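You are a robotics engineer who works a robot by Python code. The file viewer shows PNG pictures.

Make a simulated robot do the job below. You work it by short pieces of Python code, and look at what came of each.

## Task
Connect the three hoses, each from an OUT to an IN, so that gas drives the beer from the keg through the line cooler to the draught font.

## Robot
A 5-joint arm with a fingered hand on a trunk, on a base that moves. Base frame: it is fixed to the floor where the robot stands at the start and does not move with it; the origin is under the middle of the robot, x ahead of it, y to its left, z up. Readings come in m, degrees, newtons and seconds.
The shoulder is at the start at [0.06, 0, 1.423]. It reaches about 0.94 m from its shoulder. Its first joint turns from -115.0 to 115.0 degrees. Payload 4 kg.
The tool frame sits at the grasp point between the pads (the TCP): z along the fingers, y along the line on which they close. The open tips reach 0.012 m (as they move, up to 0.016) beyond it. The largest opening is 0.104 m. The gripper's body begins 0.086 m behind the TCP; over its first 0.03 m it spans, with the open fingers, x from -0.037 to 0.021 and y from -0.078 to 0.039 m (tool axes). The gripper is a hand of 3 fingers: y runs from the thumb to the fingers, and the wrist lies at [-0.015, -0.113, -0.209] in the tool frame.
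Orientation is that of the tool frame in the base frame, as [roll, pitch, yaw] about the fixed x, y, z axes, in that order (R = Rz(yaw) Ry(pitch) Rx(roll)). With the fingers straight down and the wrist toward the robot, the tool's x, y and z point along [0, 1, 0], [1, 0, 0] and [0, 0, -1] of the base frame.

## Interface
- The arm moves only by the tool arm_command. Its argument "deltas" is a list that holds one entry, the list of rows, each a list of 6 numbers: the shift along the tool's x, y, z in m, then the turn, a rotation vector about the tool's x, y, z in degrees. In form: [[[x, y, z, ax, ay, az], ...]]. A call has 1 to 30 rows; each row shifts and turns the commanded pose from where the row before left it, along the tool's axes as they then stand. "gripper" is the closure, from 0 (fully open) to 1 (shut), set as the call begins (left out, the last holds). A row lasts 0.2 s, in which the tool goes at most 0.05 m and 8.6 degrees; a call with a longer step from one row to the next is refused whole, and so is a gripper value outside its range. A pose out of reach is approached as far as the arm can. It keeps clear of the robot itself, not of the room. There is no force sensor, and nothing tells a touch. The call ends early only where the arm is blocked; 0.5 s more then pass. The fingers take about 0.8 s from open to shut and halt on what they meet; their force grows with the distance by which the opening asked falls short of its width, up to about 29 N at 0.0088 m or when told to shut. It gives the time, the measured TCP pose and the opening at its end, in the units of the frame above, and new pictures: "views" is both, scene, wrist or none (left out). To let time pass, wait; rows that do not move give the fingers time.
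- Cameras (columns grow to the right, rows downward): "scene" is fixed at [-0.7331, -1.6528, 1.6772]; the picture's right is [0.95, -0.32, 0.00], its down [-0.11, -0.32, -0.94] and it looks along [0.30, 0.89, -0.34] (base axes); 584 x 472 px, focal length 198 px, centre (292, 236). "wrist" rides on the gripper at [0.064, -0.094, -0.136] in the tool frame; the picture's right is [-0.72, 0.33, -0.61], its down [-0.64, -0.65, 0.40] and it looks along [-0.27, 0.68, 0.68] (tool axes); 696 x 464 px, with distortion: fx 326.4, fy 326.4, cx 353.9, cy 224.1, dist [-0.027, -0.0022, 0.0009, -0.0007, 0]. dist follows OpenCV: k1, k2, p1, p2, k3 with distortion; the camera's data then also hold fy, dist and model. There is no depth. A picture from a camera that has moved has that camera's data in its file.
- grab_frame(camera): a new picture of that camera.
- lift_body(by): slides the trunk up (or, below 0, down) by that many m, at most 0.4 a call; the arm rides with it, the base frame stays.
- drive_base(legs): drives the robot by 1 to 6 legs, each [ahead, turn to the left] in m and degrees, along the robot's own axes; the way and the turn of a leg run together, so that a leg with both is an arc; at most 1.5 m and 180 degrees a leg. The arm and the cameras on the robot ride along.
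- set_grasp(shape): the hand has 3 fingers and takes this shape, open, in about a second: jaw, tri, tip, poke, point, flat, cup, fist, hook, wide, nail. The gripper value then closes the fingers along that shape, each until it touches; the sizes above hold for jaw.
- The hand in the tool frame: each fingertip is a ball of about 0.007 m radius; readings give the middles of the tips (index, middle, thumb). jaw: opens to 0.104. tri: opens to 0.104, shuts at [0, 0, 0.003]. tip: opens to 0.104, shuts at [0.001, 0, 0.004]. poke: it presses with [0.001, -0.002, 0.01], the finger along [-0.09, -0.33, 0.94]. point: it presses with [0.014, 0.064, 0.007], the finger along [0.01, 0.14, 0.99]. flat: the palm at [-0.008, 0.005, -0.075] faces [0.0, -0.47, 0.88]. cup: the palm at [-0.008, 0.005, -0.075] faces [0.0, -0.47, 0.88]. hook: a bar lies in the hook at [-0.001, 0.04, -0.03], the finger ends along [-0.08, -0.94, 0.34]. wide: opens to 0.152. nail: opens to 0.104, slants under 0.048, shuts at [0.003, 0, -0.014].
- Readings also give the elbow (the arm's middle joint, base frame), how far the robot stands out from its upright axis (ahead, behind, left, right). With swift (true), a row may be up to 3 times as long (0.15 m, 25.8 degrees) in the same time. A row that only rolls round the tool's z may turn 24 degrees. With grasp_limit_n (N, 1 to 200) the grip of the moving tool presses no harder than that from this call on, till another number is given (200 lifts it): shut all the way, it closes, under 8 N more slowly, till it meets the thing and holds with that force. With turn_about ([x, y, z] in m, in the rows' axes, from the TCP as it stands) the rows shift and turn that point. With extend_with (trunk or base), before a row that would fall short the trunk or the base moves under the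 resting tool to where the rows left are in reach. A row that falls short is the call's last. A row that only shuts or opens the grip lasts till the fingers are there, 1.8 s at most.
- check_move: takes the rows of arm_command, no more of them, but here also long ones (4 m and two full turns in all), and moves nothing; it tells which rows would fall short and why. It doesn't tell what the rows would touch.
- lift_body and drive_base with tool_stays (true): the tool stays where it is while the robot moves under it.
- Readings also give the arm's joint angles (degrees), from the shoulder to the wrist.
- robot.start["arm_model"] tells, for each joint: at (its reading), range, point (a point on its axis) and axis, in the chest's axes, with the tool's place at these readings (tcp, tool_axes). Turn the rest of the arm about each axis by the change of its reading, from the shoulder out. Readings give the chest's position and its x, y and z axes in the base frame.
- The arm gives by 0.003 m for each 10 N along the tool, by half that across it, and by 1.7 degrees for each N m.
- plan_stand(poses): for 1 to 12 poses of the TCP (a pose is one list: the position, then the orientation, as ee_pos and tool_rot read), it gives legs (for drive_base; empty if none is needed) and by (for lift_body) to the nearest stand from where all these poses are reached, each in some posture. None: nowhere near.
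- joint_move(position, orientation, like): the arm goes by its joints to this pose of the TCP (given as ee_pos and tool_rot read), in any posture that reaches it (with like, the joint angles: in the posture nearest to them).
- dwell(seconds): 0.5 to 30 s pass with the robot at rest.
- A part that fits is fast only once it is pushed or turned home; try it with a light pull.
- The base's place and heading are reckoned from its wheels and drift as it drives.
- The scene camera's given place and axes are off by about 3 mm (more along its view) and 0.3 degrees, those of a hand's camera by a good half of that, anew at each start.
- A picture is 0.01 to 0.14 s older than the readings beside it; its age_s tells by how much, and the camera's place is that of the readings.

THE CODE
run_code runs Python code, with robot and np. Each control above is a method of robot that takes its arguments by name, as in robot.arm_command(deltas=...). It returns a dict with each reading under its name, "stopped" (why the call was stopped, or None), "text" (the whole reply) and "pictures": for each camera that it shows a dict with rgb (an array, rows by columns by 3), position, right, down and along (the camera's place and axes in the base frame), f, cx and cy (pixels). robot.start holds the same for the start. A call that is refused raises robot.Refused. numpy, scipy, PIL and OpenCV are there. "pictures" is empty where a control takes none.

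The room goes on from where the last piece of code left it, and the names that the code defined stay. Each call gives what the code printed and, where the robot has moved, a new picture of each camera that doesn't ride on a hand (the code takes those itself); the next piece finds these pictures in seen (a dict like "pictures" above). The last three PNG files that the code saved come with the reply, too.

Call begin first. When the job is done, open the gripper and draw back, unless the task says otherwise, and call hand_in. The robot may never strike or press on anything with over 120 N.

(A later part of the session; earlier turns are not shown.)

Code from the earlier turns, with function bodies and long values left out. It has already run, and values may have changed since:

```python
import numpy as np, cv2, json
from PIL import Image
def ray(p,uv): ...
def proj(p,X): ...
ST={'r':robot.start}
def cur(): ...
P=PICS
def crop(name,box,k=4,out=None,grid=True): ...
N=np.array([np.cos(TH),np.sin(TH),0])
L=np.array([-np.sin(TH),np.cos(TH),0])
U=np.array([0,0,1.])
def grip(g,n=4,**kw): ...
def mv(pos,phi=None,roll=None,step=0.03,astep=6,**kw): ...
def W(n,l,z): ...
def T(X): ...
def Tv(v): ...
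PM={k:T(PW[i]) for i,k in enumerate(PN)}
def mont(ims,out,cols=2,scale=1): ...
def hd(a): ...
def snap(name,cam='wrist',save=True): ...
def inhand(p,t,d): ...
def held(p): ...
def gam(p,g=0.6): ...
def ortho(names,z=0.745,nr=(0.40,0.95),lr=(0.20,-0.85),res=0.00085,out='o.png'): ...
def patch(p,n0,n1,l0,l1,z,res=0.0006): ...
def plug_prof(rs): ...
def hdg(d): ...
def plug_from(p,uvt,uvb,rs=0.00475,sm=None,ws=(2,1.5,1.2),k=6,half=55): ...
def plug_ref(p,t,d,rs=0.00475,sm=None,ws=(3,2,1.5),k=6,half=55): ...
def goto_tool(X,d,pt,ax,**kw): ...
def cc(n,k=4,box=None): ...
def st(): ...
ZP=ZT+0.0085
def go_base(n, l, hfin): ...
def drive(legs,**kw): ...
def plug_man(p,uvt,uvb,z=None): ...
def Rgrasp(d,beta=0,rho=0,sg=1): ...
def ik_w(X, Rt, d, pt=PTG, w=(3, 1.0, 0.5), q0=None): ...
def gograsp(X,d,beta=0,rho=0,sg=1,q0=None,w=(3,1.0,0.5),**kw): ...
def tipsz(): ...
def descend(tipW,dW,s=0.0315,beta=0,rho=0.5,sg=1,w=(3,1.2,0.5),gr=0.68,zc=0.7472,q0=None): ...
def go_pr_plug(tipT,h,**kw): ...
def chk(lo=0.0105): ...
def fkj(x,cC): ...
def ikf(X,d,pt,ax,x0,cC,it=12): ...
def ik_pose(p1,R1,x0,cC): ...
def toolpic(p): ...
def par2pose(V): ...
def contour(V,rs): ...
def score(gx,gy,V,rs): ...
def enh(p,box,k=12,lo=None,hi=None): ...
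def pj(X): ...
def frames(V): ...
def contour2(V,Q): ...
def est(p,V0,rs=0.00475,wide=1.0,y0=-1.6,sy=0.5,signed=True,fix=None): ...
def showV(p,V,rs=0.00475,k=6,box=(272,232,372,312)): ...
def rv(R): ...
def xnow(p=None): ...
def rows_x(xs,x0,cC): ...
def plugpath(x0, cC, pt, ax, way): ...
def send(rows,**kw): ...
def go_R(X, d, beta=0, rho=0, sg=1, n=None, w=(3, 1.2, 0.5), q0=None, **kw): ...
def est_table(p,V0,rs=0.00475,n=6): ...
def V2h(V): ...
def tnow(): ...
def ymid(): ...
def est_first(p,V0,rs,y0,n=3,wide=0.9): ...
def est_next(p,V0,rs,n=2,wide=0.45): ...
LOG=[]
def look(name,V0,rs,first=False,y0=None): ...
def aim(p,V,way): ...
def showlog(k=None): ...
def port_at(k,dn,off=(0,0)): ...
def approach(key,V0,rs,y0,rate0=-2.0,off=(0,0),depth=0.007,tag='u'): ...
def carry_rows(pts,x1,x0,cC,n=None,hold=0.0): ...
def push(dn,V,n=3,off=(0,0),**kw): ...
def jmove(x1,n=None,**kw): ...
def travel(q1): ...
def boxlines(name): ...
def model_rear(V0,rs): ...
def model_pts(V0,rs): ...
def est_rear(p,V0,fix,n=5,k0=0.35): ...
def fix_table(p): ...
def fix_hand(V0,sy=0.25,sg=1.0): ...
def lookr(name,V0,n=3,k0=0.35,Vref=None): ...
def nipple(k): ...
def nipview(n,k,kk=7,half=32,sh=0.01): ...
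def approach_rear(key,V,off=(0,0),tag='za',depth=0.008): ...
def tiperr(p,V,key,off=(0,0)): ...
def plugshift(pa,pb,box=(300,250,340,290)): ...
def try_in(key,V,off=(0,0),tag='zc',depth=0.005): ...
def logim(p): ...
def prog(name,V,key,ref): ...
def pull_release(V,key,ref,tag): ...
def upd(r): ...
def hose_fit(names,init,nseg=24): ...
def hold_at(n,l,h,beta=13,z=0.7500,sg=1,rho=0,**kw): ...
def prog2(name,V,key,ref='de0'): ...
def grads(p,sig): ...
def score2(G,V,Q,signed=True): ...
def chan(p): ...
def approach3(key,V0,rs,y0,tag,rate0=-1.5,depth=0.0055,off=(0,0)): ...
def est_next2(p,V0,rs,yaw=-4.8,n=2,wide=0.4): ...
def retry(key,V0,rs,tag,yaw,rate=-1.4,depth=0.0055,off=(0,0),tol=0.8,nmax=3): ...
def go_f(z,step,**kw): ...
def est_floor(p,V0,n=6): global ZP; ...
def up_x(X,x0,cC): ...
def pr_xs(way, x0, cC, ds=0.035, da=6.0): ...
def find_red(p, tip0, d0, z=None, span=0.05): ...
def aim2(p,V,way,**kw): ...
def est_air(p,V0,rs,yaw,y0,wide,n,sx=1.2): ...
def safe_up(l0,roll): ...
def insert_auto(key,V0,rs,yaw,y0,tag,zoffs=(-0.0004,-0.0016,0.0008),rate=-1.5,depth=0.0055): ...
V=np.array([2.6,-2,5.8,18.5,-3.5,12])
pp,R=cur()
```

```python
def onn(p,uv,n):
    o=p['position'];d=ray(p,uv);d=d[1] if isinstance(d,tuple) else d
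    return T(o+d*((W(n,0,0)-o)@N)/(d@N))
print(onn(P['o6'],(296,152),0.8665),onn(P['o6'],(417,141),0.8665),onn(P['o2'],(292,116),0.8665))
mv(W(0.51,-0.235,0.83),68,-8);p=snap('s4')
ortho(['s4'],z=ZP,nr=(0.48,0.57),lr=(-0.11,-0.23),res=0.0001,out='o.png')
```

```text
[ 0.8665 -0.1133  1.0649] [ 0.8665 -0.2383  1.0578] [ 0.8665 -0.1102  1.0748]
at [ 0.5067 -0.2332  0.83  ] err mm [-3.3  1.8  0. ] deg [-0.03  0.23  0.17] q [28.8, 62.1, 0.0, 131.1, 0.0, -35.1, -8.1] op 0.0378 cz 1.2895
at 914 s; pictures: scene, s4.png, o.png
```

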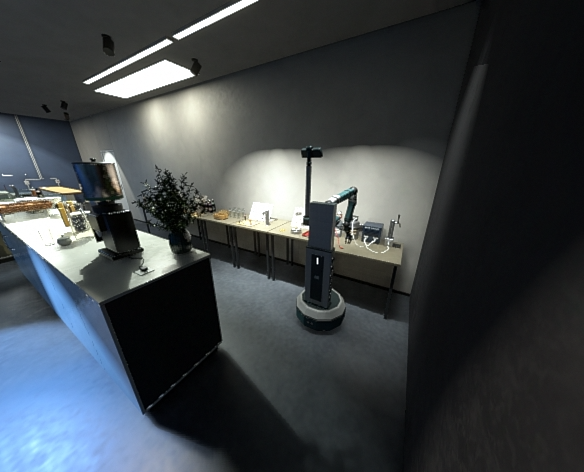

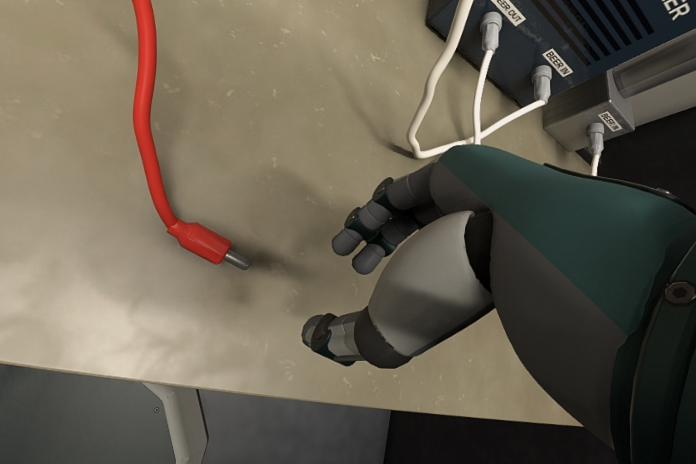

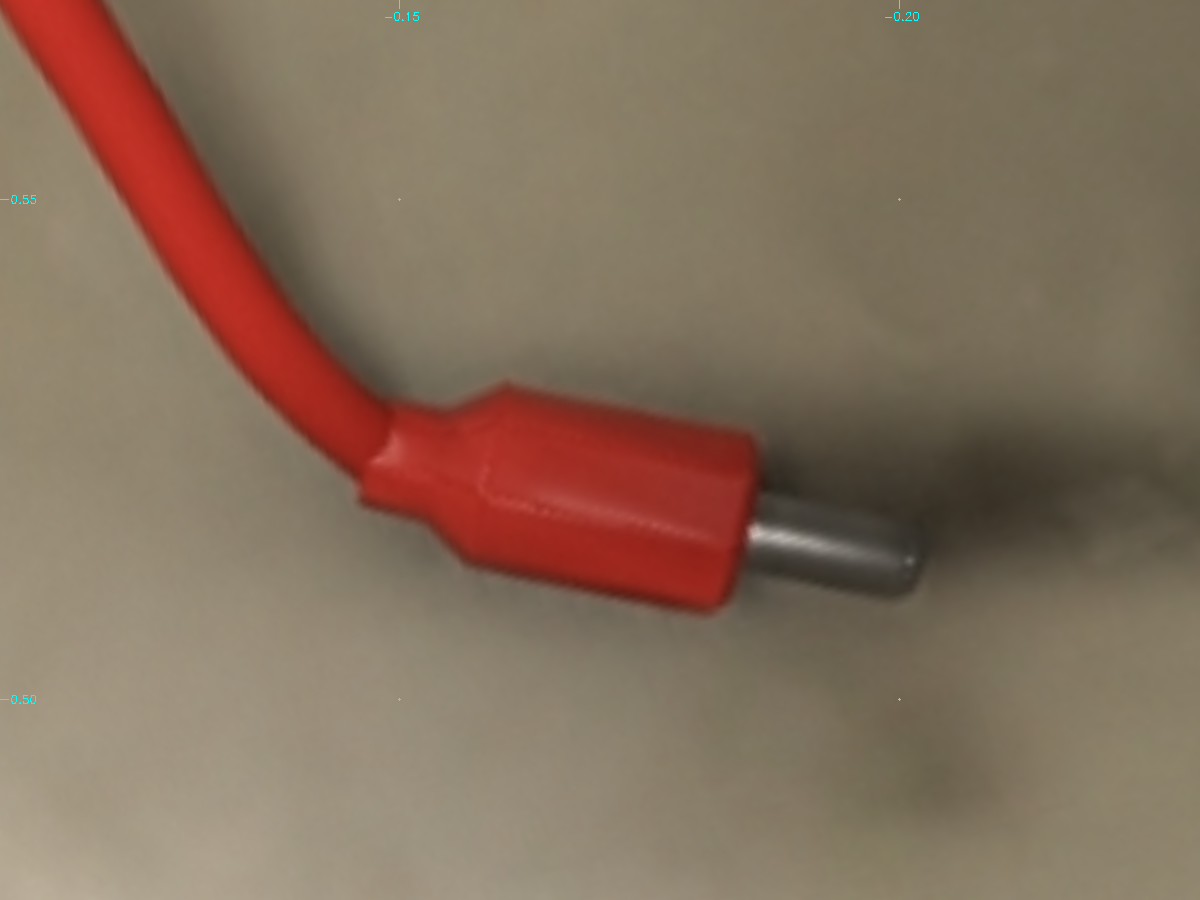

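```python
tR_=W(0.5138,-0.2018,ZP);dR_=hd(-101.4)
descend(tR_,dR_,s=0.0318,beta=8,rho=0,sg=-1,gr=0.72,zc=0.7493,q0=[15,83,0,130,0,-70,-10])
p=snap('t1',save=False)
V,s=est_rear(p,[-0.3,ymid(),3.8,172,0,0],fix_table(p),k0=0.6);print(np.round(V,1),s,ymid())
mont([p['rgb'],showV(p,V,0)[:464]],'m.png')
```

```text
ori err (rho,beta,yaw) [0.  0.9 3.6] at [ 0.5204 -0.1713  0.7823] err mm [ 0.2 -1.1 -1.2] deg [0.11 0.33 0.07] q [17.1, 78.3, 0.0, 130.2, 0.0, -65.7, -11.6] op 0.0288 cz 1.2895
ori err (rho,beta,yaw) [0.  0.9 3.7] at [ 0.5187 -0.1704  0.7596] err mm [-1.4 -0.2  0.1] deg [ 0.01 -0.35 -0.08] q [16.9, 82.7, 0.0, 126.6, 0.0, -67.2, -11.4] op 0.0288 cz 1.2895
[0.755  0.7566 0.7564]
ori err (rho,beta,yaw) [0.  0.9 3.6] at [ 0.5217 -0.1701  0.7535] err mm [1.6 0.1 0.7] deg [-0.04 -0.05  0.2 ] q [16.9, 83.5, 0.0, 125.3, 0.0, -66.4, -11.6] op 0.0288 cz 1.2895
[0.7487 0.7504 0.7505]
along [0.0412 0.0252 0.031 ] across [-0.0234 -0.0239  0.02  ]
[  0.6  -0.7   3.4 172.8  -2.3   6.8] 40.40601417444665 0.2500000000000002
at 918 s; pictures: scene, m.png
```

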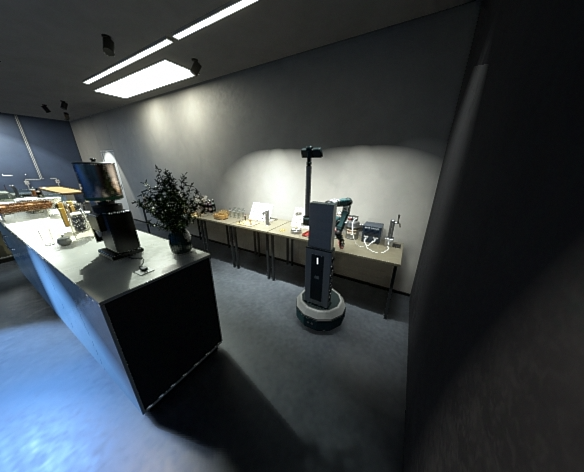

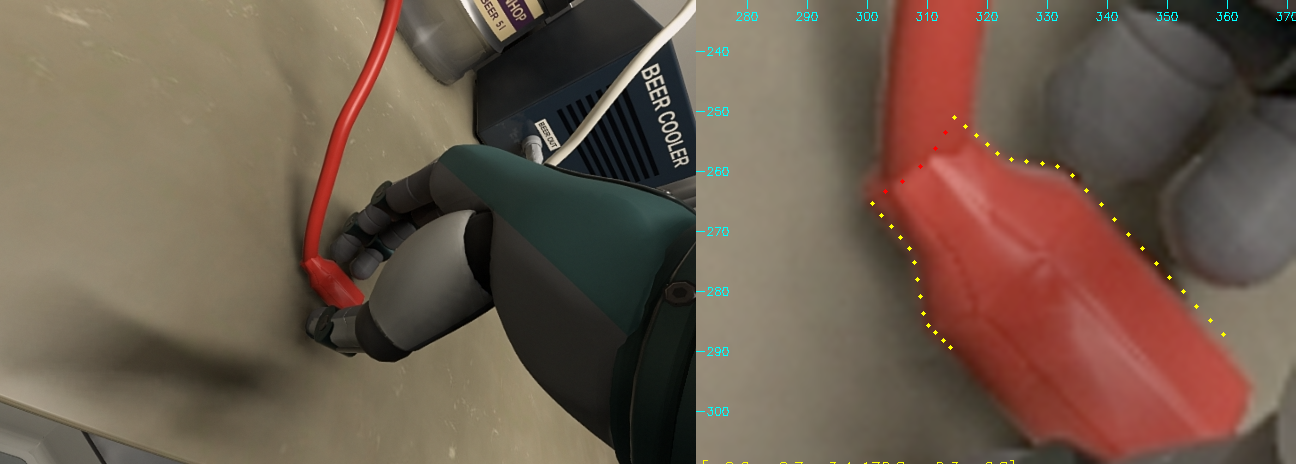

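```python
grip(1.0,n=5,grasp_limit_n=7);st()
grip(1.0,n=2,grasp_limit_n=14);st();print(tipsz())
p=snap('t2',save=False)
for i in range(4):
    V,s=est_rear(p,[0.6,ymid(),3.6,172.8,-2,3],fix_table(p),k0=0.45);print(np.round(V,1),round(s,1),ymid())
mont([showV(p,V,0,k=8,box=(280,235,380,325)),crop(p,(280,235,380,325),8)],'m.png')
```

```text
t 919.7 op 0.0103 [[0.0097, 0.0128, 0.0043], [-0.0083, 0.0132, 0.0038], [0.0002, -0.0164, 0.0029]]
t 920.4 op 0.01 [[0.0097, 0.0128, 0.0043], [-0.0094, 0.0131, 0.0053], [0.0005, -0.0144, 0.0029]]
[0.7483 0.7497 0.7509]
[  0.2  -0.9   3.8 172.8  -2.5   6.1] 43.5 -0.725
[  0.2  -0.9   3.8 172.9  -2.5   6.3] 43.5 -0.725
[  0.2  -1.    3.8 173.   -2.8   5.9] 43.5 -0.725
[  0.3  -1.    3.7 172.9  -2.6   6.6] 43.5 -0.725
at 920 s; pictures: scene, m.png
```

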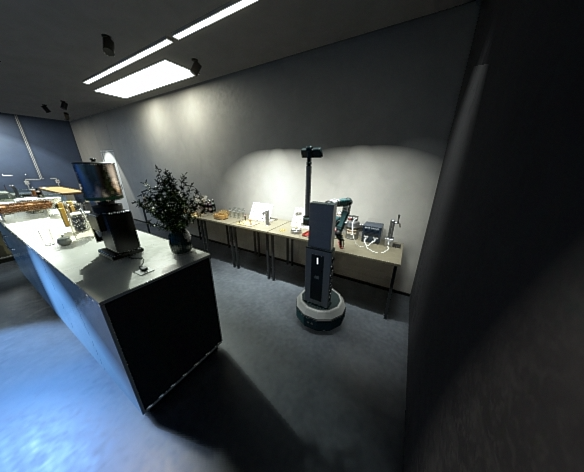

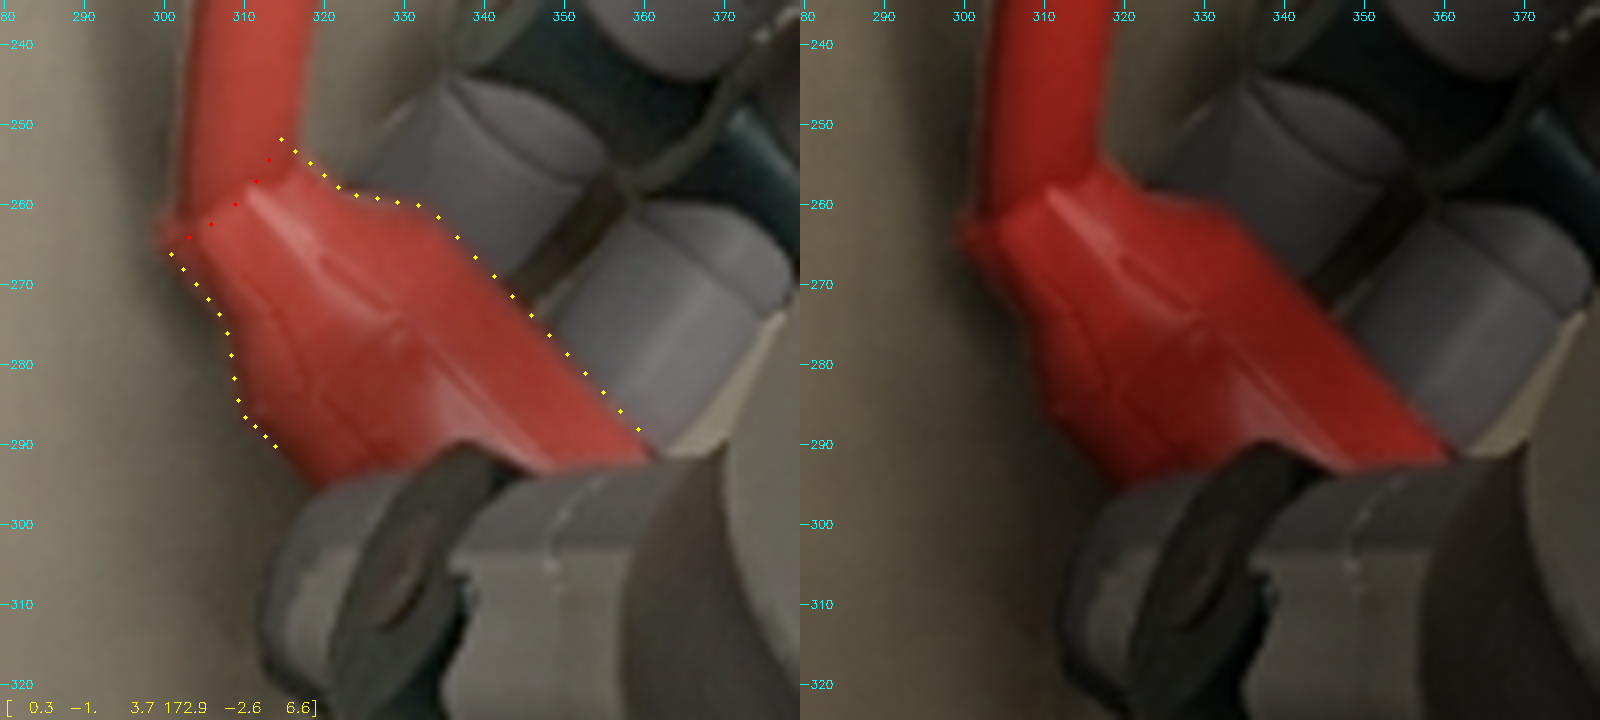

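```python
VG=np.array([0.25,-0.95,3.8,172.9,-2.6,6.2])
x0,cC=xnow(p);x1,e=ikf(port_at('GI',-0.022),N,*V2h(VG),[8,50,85,35,-95],cC);print(x1,e)
rows=carry_rows([W(0.525,-0.17,0.79),W(0.58,-0.16,0.93),W(0.66,-0.148,1.02),W(0.75,-0.145,1.028)],x1,x0,cC,hold=0.08);print(len(rows))
ck=robot.check_move(deltas=[rows])['text'];print(ck[:60])
if 'every row' in ck:
    send(rows,gripper=1.0,grasp_limit_n=17)
    p,V1,s=lookr('u1',VG,n=3,k0=0.7)
    grip(1.0,n=1)
    p,V2,s=lookr('u2',V1,n=3,k0=0.35)
    showlog(2);Image.fromarray(p['rgb']).save('c.png');st()
```

```text
[  2.2476  51.2838  81.449   43.1818 -98.5534] 1.7776091209236367e-09
15
every row is in reach
fingertips at the last pose, as now be
u1 t 924.4 V [  0.1  -1.    4.2 176.8  -2.3   4.2] s 51 tip [ 0.8302 -0.1442  1.0209] dir [0.998 0.038 0.05 ] op 0.0112
u2 t 925.1 V [  0.1  -1.    4.2 177.2  -2.4   2.8] s 51 tip [ 0.8301 -0.144   1.0213] dir [0.997 0.042 0.058] op 0.0112
t 925.1 op 0.0112 [[0.0097, 0.0128, 0.0043], [-0.009, 0.0116, 0.0038], [0.0005, -0.0144, 0.0029]]
at 925 s; pictures: scene, log.png, c.png
```

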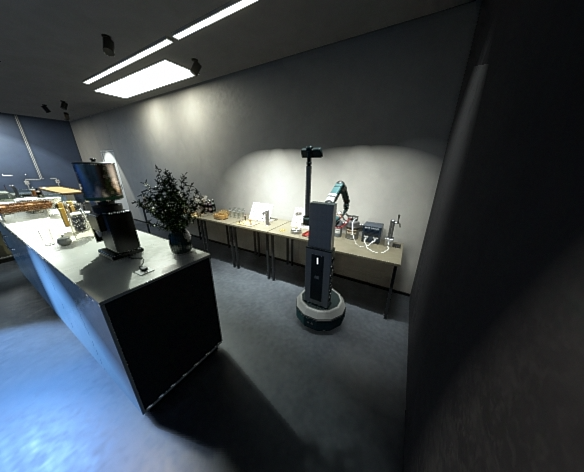

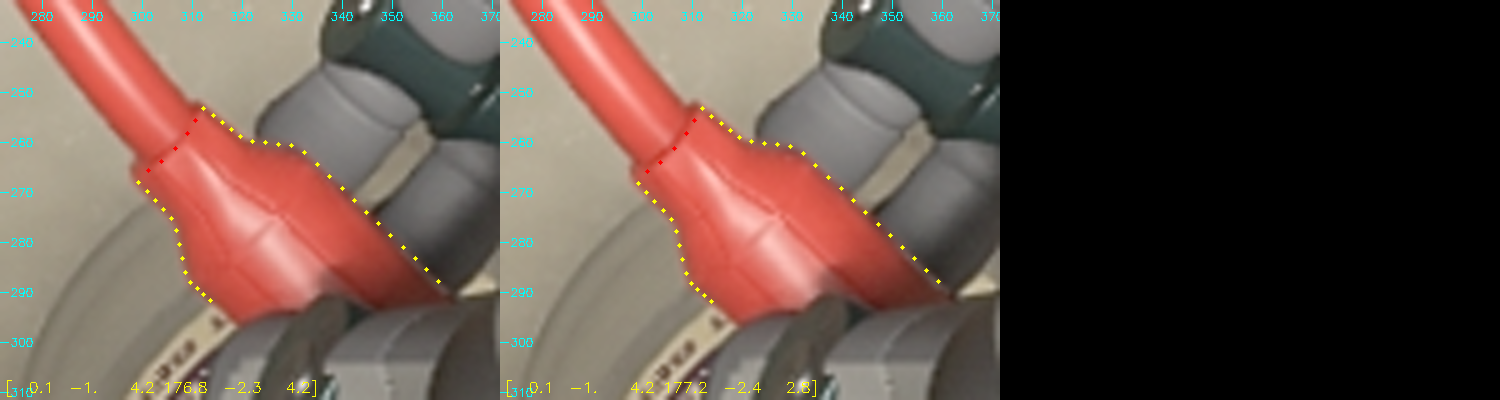

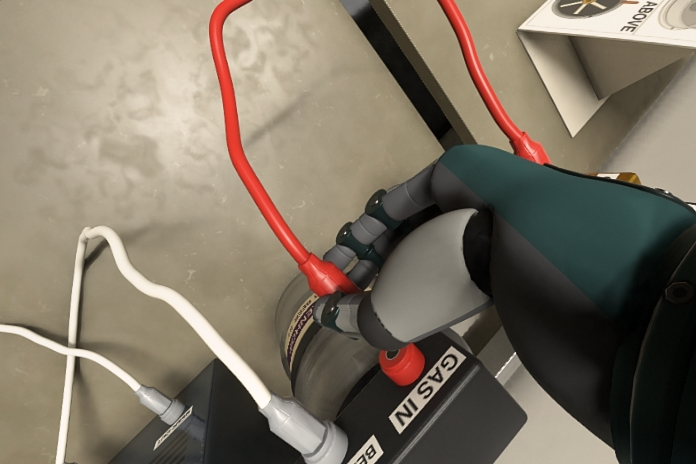

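```python
def insert_rear(key,V0,tag,offs,rate=0.8,depth=0.0065):
    Vp=np.array(V0,float);k=0
    for att,off in enumerate(offs):
        for i in range(5):
            nm=tag+str(k);k+=1;p=snap(nm,save=False)
            Vx,s=est_rear(p,Vp,fix_hand(VG),n=3 if i==0 else 2,k0=0.6 if i==0 else 0.3);LOG.append((nm,Vx,0))
            Vp=Vx.copy();Vp[3]+=rate*0.7
            e=tiperr(p,Vp,key,off);t,d=V2h(Vp);tw=p['tp']+p['tR']@t;el=np.hypot(*e[1:]);dd=p['tR']@d
            print(att,i,'t',tnow(),np.round(Vx,1),'s %.0f'%s,'e',np.round(e,1),'dir',np.round(Tv(dd),3))
            if s<34: return 'bad',Vp
            if Vx[3]>191: return 'beta',Vp
            if e[0]>-5.5 and el<(0.85,0.85,0.95,1.2,1.6)[i] and dd@N>0.998: break
            if i==4: return 'off',Vp
            big=el>3 or e[0]<-12
            dn=((-0.007 if big else -0.0028)-e[0]*1e-3)*(1 if big else 0.85)
            aim2(p,Vp,[(tw+N*dn-(1.0 if big else 0.7)*1e-3*(L*e[1]+U*e[2]),N if (big or dd@N<0.9993) else dd,2 if big else 1)])
        c=-0.6e-3*(L*e[1]+U*e[2])
        aim2(p,Vp,[(tw+N*(0.0003-e[0]*1e-3)+c,dd,1),(tw+N*(depth-e[0]*1e-3)+c,dd,2)])
        q=snap(tag+'e%d'%att,save=False);e=tiperr(q,Vp,key,off);sh=plugshift(p,q,box=(296,250,328,290));print(' end',np.round(e,1),'shift',sh)
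        if e[0]+(sh@np.array([0.65,0.76]))/1.8>3.3: return 'in',Vp
        x0,cC=xnow(q);pp,R=fkj(x0,cC)[:2];tw=pp+R@t
        aim2(q,Vp,[(tw-N*0.003-R[:,2]*0.0015,R@d,1),(tw-N*0.011-R[:,2]*0.0015,R@d,1)])
    return 'miss',Vp
n0=len(LOG);grip(1.0,n=1)
try:
    res_,V=insert_rear('GI',V2+np.array([0,0,0,1.5,0,0]),'v',[(-0.0002,-0.0006),(-0.0002,0.0009),(-0.0002,-0.002)])
except Exception as ex:
    print('EXC',ex);res_='exc'
print(res_)
if res_=='in': push(0.003,V,1)
else: safe_up(-0.14,-92)
p=snap('v99');st();showlog(min(9,len(LOG)-n0))
mont([nipview(n,'GI',kk=7,half=36,sh=0.004) for n in ['u2','v1','v99']],'m1.png',cols=3)
```

```text
0 0 t 928.7 [ -0.3  -1.    4.5 180.   -2.5   4.8] s 52 e [-19.8   5.    1.5] dir [0.992 0.076 0.104]
0 1 t 930.0 [ -0.3  -1.1   4.7 181.3  -2.5   2.6] s 54 e [-7.   0.3 -0. ] dir [1.    0.018 0.015]
0 2 t 931.2 [ -0.4  -1.1   4.7 182.3  -2.8   3.4] s 53 e [-3.  -0.7 -0.1] dir [0.999 0.024 0.033]
 end [6.7 0.4 0.7] shift [-0.25  0.  ]
in
t 933.2 op 0.0107 [[0.0082, 0.0133, 0.0038], [-0.0081, 0.012, 0.0045], [0.0014, -0.0136, 0.0026]]
at 933 s; pictures: scene, v99.png, log.png, m1.png
```

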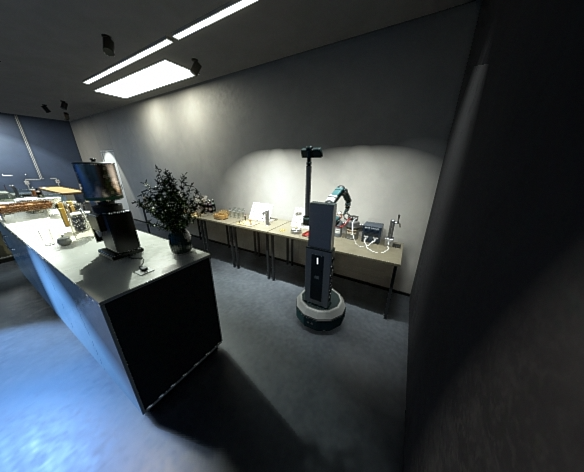

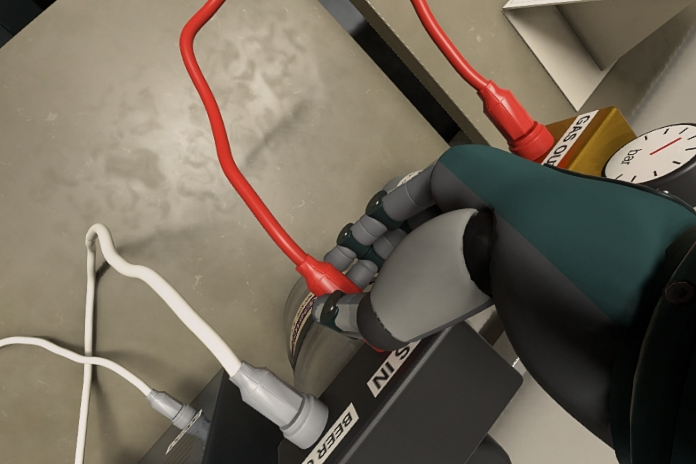

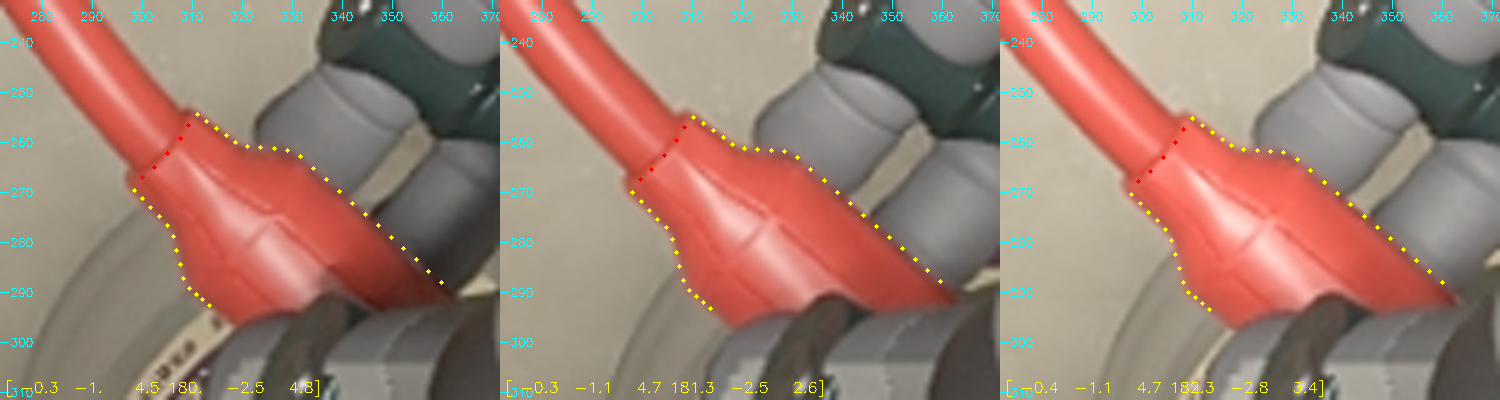

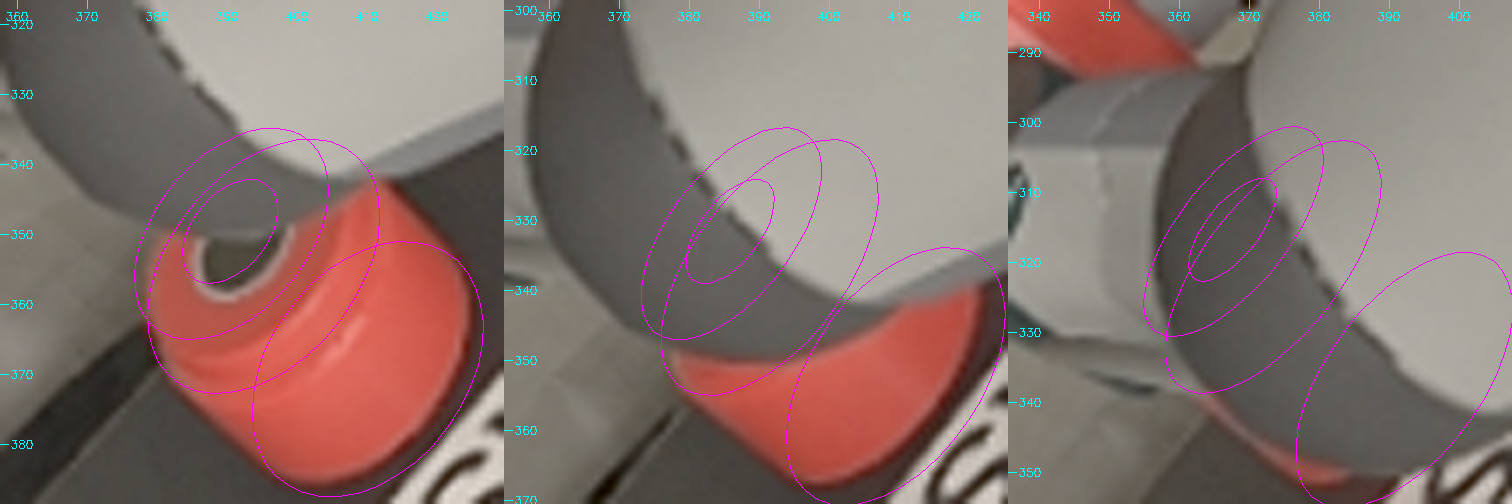

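```python
V=np.array([-0.4,-1.1,4.7,183,-2.7,3])
def prog3(name):
    p=snap(name,save=False);Vx,s=est_rear(p,V,lambda Z:0.5*((Z[:,1]-V[1])/0.6)**2+0.5*((Z[:,4]-V[4])/1.5)**2+0.5*((Z[:,2]-V[2])/1.5)**2,n=2,k0=0.7)
    print(name,'hand',np.round(tiperr(p,V,'GI'),1),'plug',np.round(tiperr(p,Vx,'GI'),1),np.round(Vx,1),'s %.0f'%s,'dir',np.round(Tv(p['tR']@V2h(Vx)[1]),3),'op',ST['r']['opening']);return p
prog3('w0')
push(0.004,V,2);prog3('w1')
push(0.006,V,2,gripper=1.0,grasp_limit_n=200);p=prog3('w2')
Image.fromarray(p['rgb']).save('c.png')
mont([cc(n,k=5,box=(280,235,400,335)) for n in ['w0','w1','w2']],'m1.png',cols=3)
```

```text
w0 hand [8.  0.2 0.1] plug [7.4 0.1 0.4] [  0.2  -1.2   4.4 182.9  -2.7   1.5] s 54 dir [0.999 0.026 0.032] op 0.0107
w1 hand [12.5 -0.  -1.2] plug [11.9 -0.2 -1.3] [  0.1  -1.1   4.7 182.7  -2.8   2.5] s 52 dir [0.999 0.022 0.03 ] op 0.0105
w2 hand [15.4  0.7 -0.4] plug [14.3  0.5 -0.3] [  0.7  -1.    3.9 181.6  -3.1   1.9] s 52 dir [1.    0.005 0.014] op 0.0097
at 935 s; pictures: scene, c.png, m1.png
```

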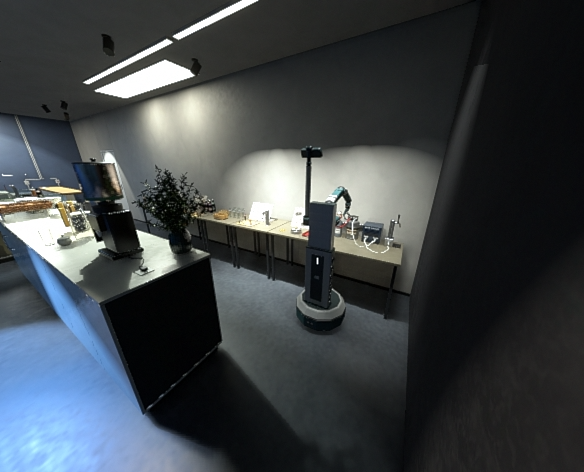

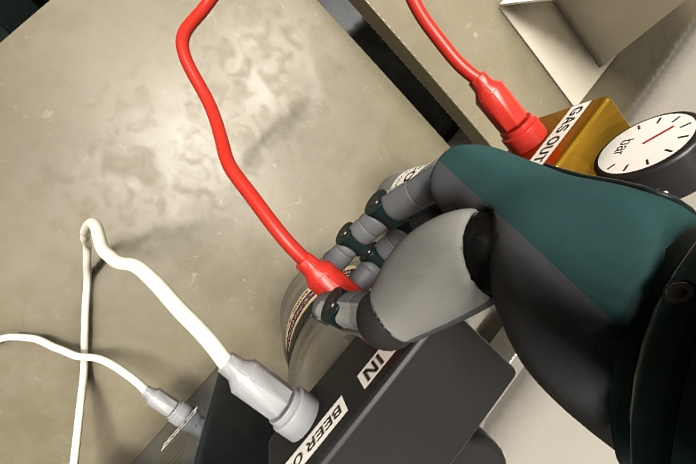

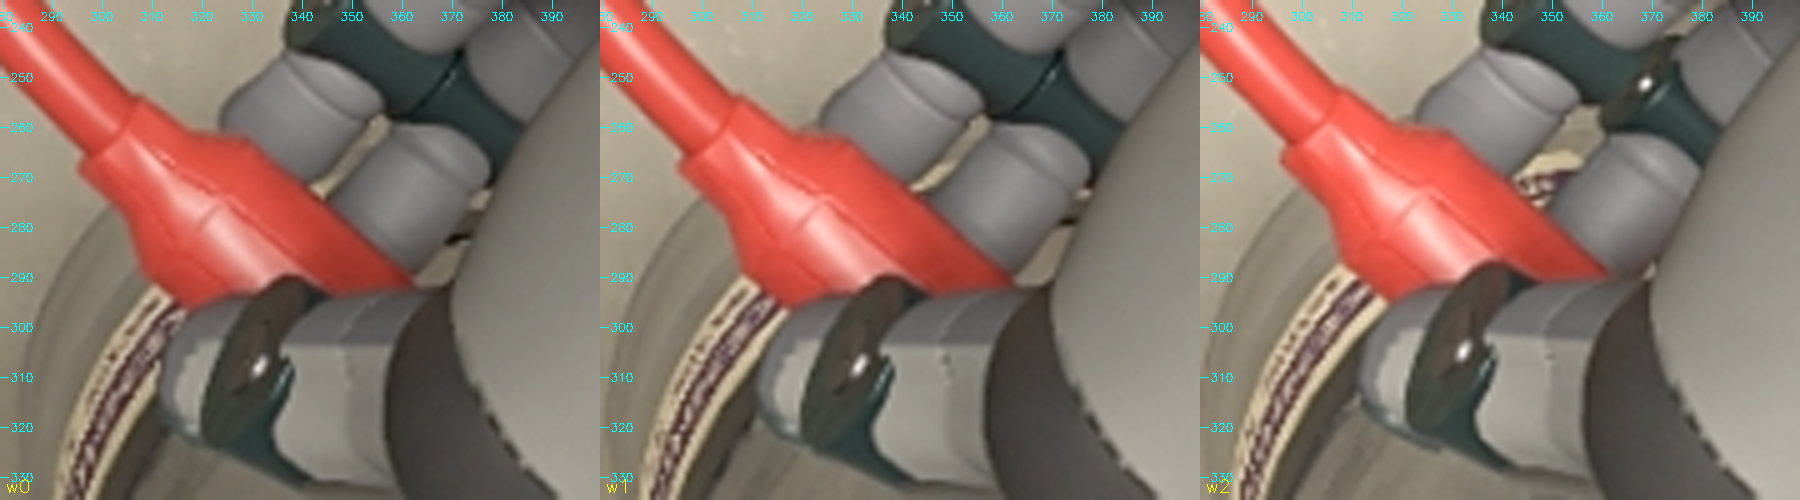

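```python
push(0.007,V,2,off=(-0.0005,0));p=prog3('w3')
Image.fromarray(p['rgb']).save('c.png')
```

```text
w3 hand [21.4 -0.1 -0.4] plug [19.3 -0.1 -0.9] [  1.7  -0.8   3.8 180.6  -2.5   1.3] s 51 dir [ 1.     0.004 -0.01 ] op 0.0096
at 936 s; pictures: scene, c.png
```

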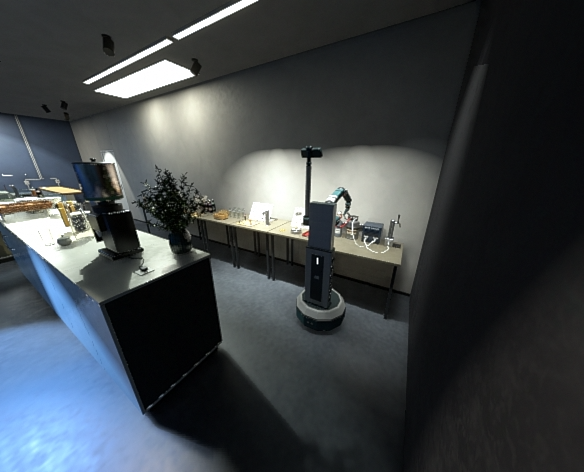

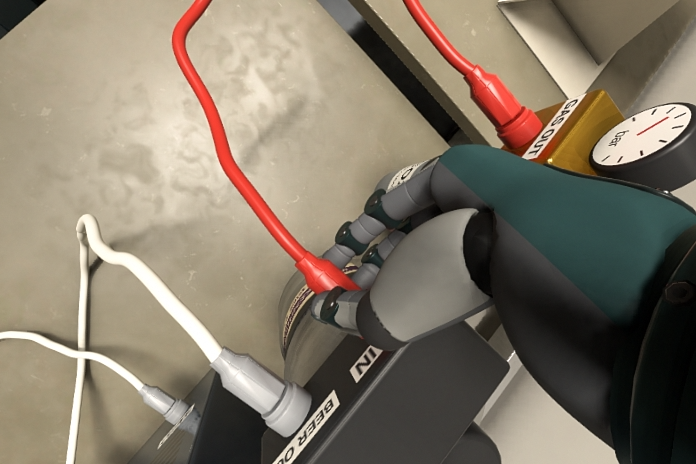

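```python
push(0.003,V,1);p=prog3('w4')
push(-0.008,V,2);p=prog3('w5')
push(-0.007,V,2,gripper=1.0,grasp_limit_n=7);p=prog3('w6')
grip(0.66,n=3);p=snap('w7',save=False);print(np.round(tiperr(p,V,'GI'),1))
pp,R=cur();mv(pp-R[:,2]*0.04-N*0.015+U*0.01,step=0.015)
p=snap('w8');mont([cc('w7',k=5,box=(280,235,400,335))],'m1.png',cols=1)
```

```text
w4 hand [22.3  1.  -0.6] plug [18.5  0.3 -1.3] [  3.4  -0.6   3.5 179.1  -3.4   1.8] s 52 dir [ 0.999 -0.021 -0.024] op 0.0101
w5 hand [20.5  0.6 -0.8] plug [18.5 -0.  -2.1] [  1.6  -0.3   4.  179.1  -3.5   4.5] s 50 dir [ 1.    -0.02  -0.016] op 0.01
w6 hand [18.1 -0.2 -0.4] plug [19.1 -0.2 -0.1] [ -1.4  -1.2   4.5 183.2  -2.9   4.6] s 51 dir [0.999 0.019 0.042] op 0.0105
[14.  -0.2 -0.8]
at [ 0.8187 -0.1197  1.0645] err mm [ 0.6  1.5 -1.3] deg [-0.02 -0.2   0.08] q [0.0, 55.5, 0.0, 65.7, 0.0, 60.7, -93.8] op 0.0355 cz 1.2906
at 941 s; pictures: scene, w8.png, m1.png
```

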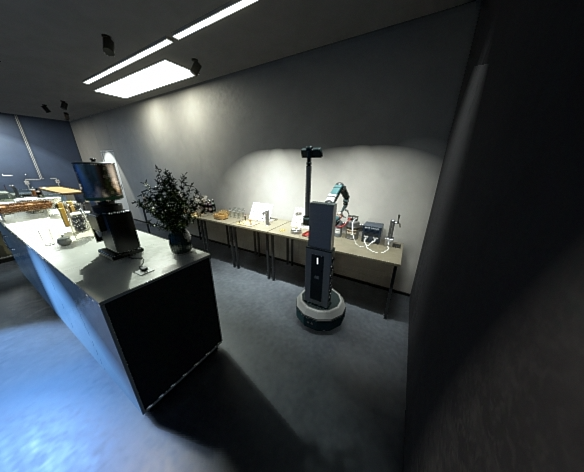

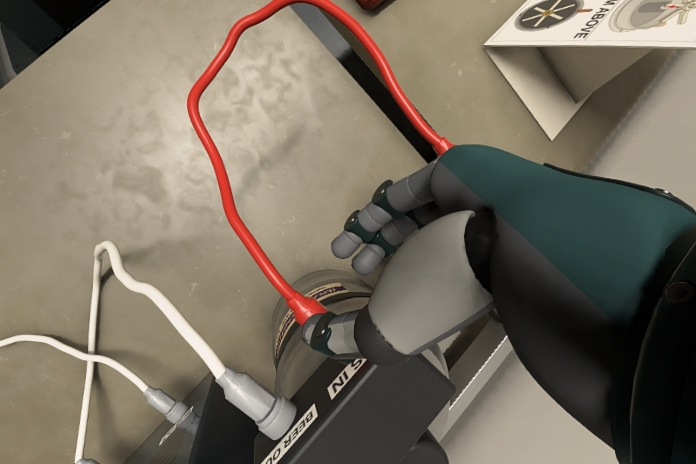

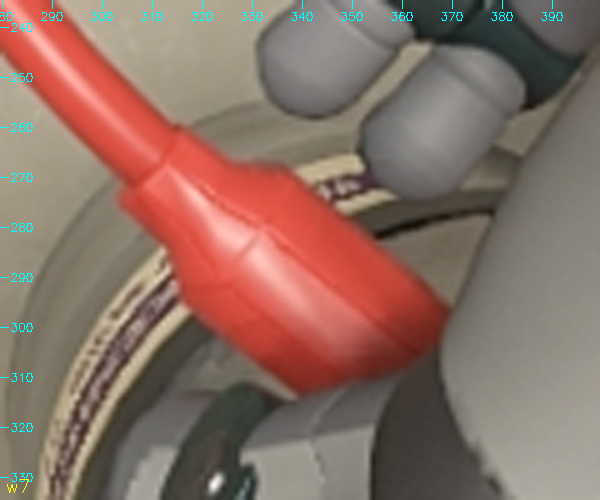

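```python
mv(W(0.75,-0.12,1.14),80,-80)
mv(W(0.68,-0.12,1.15),70,0)
mv(W(0.78,-0.16,1.10),72,85);p=snap('x1')
mv(W(0.78,-0.05,1.10),72,90);snap('x2',save=False)
mv(W(0.78,-0.25,1.10),72,75);snap('x3',save=False)
def fl(n,k,half=42,kk=6):
    p=P[n];u,v=np.round(proj(p,port_at(k,-0.008))).astype(int);im=crop(gam(p,.75),(u-half,v-half,u+half,v+half),kk,grid=False);cv2.putText(im,k+' '+n,(5,20),0,.7,(255,255,0),2);return im
mont([fl('x2','GO'),fl('x1','GI'),fl('x3','KO')],'m1.png',cols=3)
```

```text
at [ 0.7493 -0.1209  1.1407] err mm [-0.7 -0.9  0.7] deg [-0.04  0.05  0.04] q [0.4, 31.3, 0.0, 95.9, 0.0, 42.9, -80.3] op 0.0355 cz 1.2906
at [ 0.68   -0.1196  1.1501] err mm [-0.   0.4  0.1] deg [0.02 0.19 0.17] q [6.2, 17.3, 0.0, 116.5, 0.0, 26.2, -0.1] op 0.0355 cz 1.2906
at [ 0.7806 -0.1617  1.1013] err mm [ 0.6 -1.7  1.3] deg [-0.09 -0.06  0.16] q [11.4, 32.9, 0.0, 104.0, 0.0, 25.0, 84.6] op 0.0355 cz 1.2906
at [ 0.7804 -0.0489  1.0991] err mm [ 0.4  1.1 -0.9] deg [ 0.19  0.2  -0.21] q [-0.1, 32.2, 0.0, 105.7, 0.0, 24.3, 90.4] op 0.0355 cz 1.2906
at [ 0.7787 -0.2488  1.1026] err mm [-1.3  1.2  2.6] deg [-0.12 -0.43  0.26] q [19.9, 35.2, 0.0, 99.2, 0.0, 27.1, 75.0] op 0.0355 cz 1.2906
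at 954 s; pictures: scene, x1.png, m1.png
```

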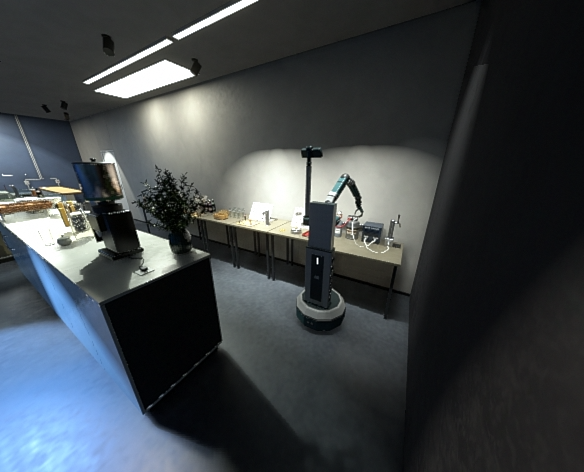

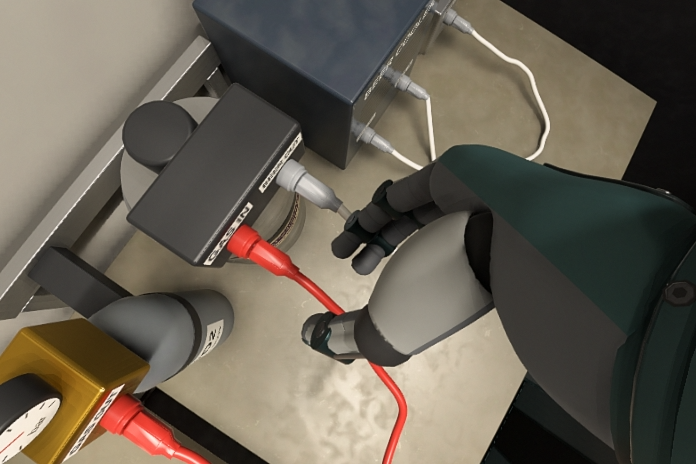

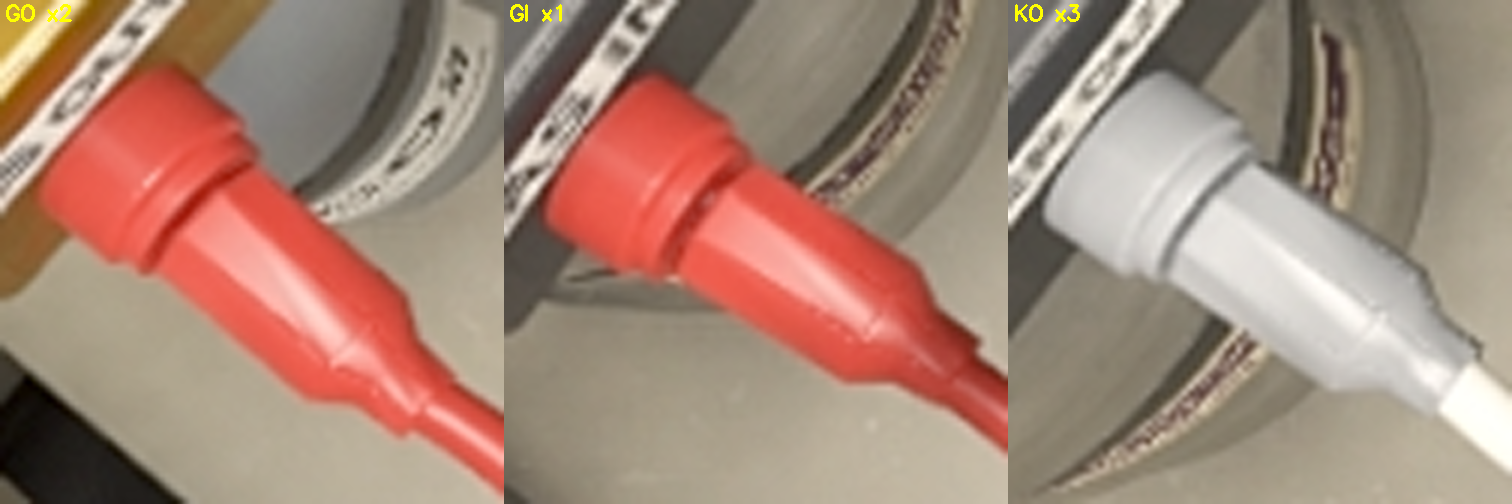

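```python
for nm,k in [('y3','KO'),('y2','GI'),('y1','GO')]:
    mv(W(0.795,PM[k][1]-0.012,1.075),85,88 if k!='GO' else 95);snap(nm,save=False);print(T(P[nm]['position']))
mont([fl('y1','GO',26,10),fl('y2','GI',26,10),fl('y3','KO',26,10)],'m1.png',cols=3)
```

```text
at [ 0.796  -0.2243  1.0749] err mm [ 1.  -0.5 -0.1] deg [-0.12  0.03 -0.48] q [17.0, 44.7, 0.0, 85.0, 0.0, 45.4, 88.3] op 0.0355 cz 1.2906
[ 0.841  -0.2428  1.2461]
at [ 0.7957 -0.1608  1.0731] err mm [ 0.7 -0.9 -1.9] deg [-0.14 -0.08  0.16] q [11.0, 42.7, 0.0, 88.7, 0.0, 43.6, 87.8] op 0.0355 cz 1.2906
[ 0.8413 -0.1724  1.2455]
at [ 0.7934 -0.0118  1.0762] err mm [-1.6  0.2  1.2] deg [0.08 0.18 0.1 ] q [-3.9, 41.8, 0.0, 89.9, 0.0, 43.6, 95.0] op 0.0355 cz 1.2906
[ 0.8419 -0.0196  1.2485]
at 959 s; pictures: scene, m1.png
```

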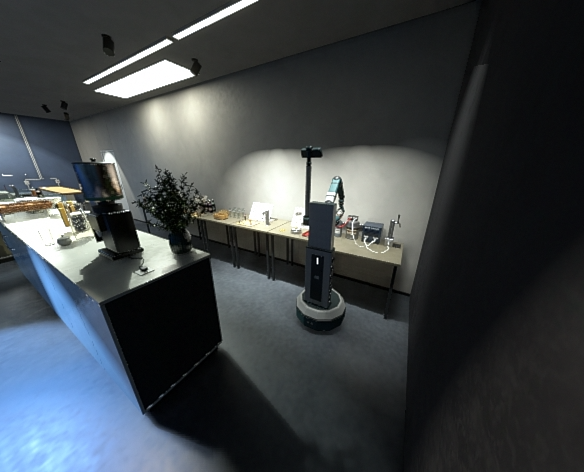

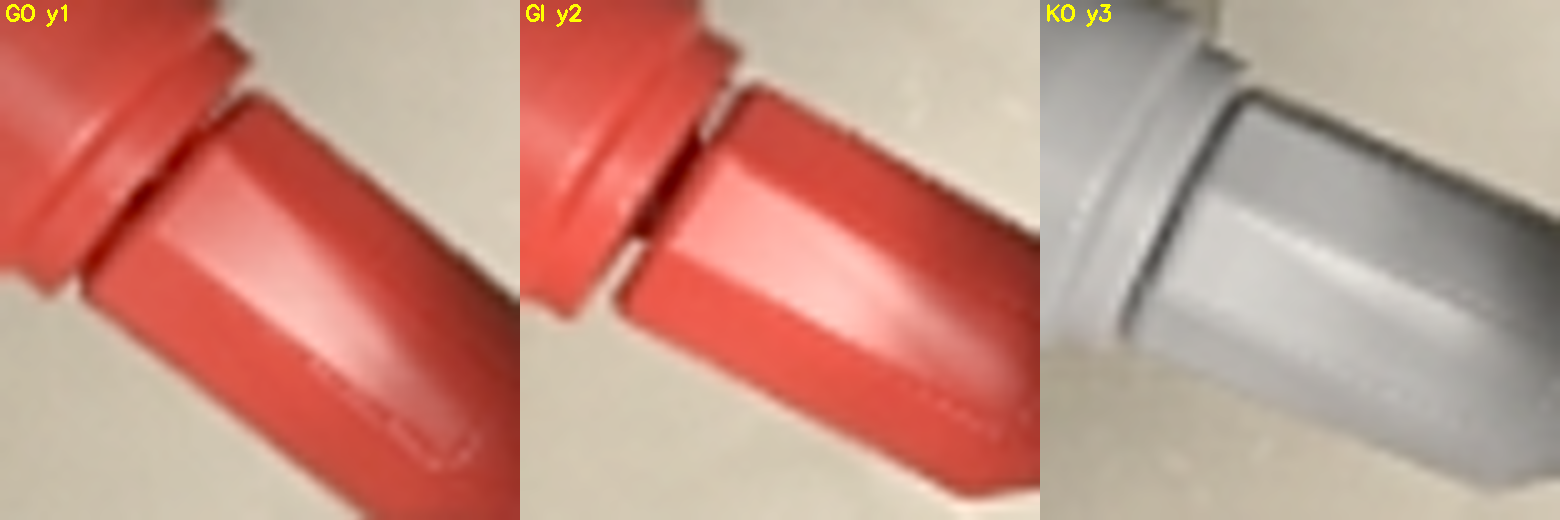

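```python
mv(W(0.75,-0.05,1.14),78,80)
mv(W(0.68,-0.12,1.15),70,0)
mv(W(0.76,-0.125,1.13),82,-92)
V=np.array([-5.5,-1.0,3.8,176,-1.5,3])
x0,cC=xnow();xg,e=ikf(port_at('GI',0.0172,(-0.0002,-0.0006)),N,*V2h(V),[2,55,75,45,-98],cC);pg,Rg=fkj(xg,cC)[:2];print(xg,e,T(pg))
ph,ro=xg[1:4].sum()-90,xg[4]
mv(pg-Rg[:,2]*0.04-N*0.008+U*0.008,ph,ro,gripper=0.68)
mv(pg-Rg[:,2]*0.012,ph,ro,step=0.012)
mv(pg,ph,ro,step=0.005)
p=snap('z0',save=False);Vx,s=est_rear(p,V,lambda Z:0.5*((Z[:,3]-176)/1.5)**2+0.5*((Z[:,4]+1.5)/1.5)**2+0.5*((Z[:,2]-3.8)/1.0)**2,k0=0.9);print(np.round(Vx,1),s,ymid(),np.round(tiperr(p,V,'GI'),1))
mont([p['rgb'],showV(p,Vx,0,box=(280,235,380,315))[:464]],'m.png')
```

```text
at [ 0.7491 -0.048   1.1391] err mm [-0.9  2.  -0.9] deg [ 0.03 -0.08 -0.25] q [0.2, 26.9, 0.0, 104.9, 0.0, 36.2, 80.3] op 0.0355 cz 1.2906
at [ 0.6819 -0.1231  1.1503] err mm [ 1.9 -3.1  0.3] deg [-0.12 -0.09  0.27] q [6.5, 17.6, 0.0, 116.1, 0.0, 26.2, -0.6] op 0.0355 cz 1.2906
at [ 0.7596 -0.1249  1.1282] err mm [-0.4  0.1 -1.8] deg [ 0.18  0.1  -0.17] q [0.4, 34.3, 0.0, 93.0, 0.0, 44.8, -91.8] op 0.0355 cz 1.2906
[  2.2339  58.3443  67.6217  51.7405 -95.7809] 9.307709044282417e-11 [ 0.8299 -0.1453  1.0232]
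at [ 0.819 -0.12   1.064] err mm [-0.2  1.3  1. ] deg [ 0.    0.28 -0.24] q [-0.1, 52.5, 0.0, 71.5, 0.0, 54.0, -95.6] op 0.0329 cz 1.2906
at [ 0.8301 -0.1389  1.0331] err mm [ 1.  -0.8  0.3] deg [-0.05 -0.23  0.54] q [1.7, 57.0, 0.0, 68.3, 0.0, 52.1, -96.3] op 0.0329 cz 1.2906
at [ 0.8296 -0.1466  1.0231] err mm [-0.3 -1.2 -0.1] deg [ 0.05 -0.21 -0.37] q [2.3, 58.3, 0.0, 67.6, 0.0, 51.7, -95.5] op 0.0329 cz 1.2906
[ -7.   -0.7   3.7 176.3  -1.    4. ] 47.87326416132252 -0.02499999999999898 [16.6 -2.  -0.8]
at 971 s; pictures: scene, m.png
```

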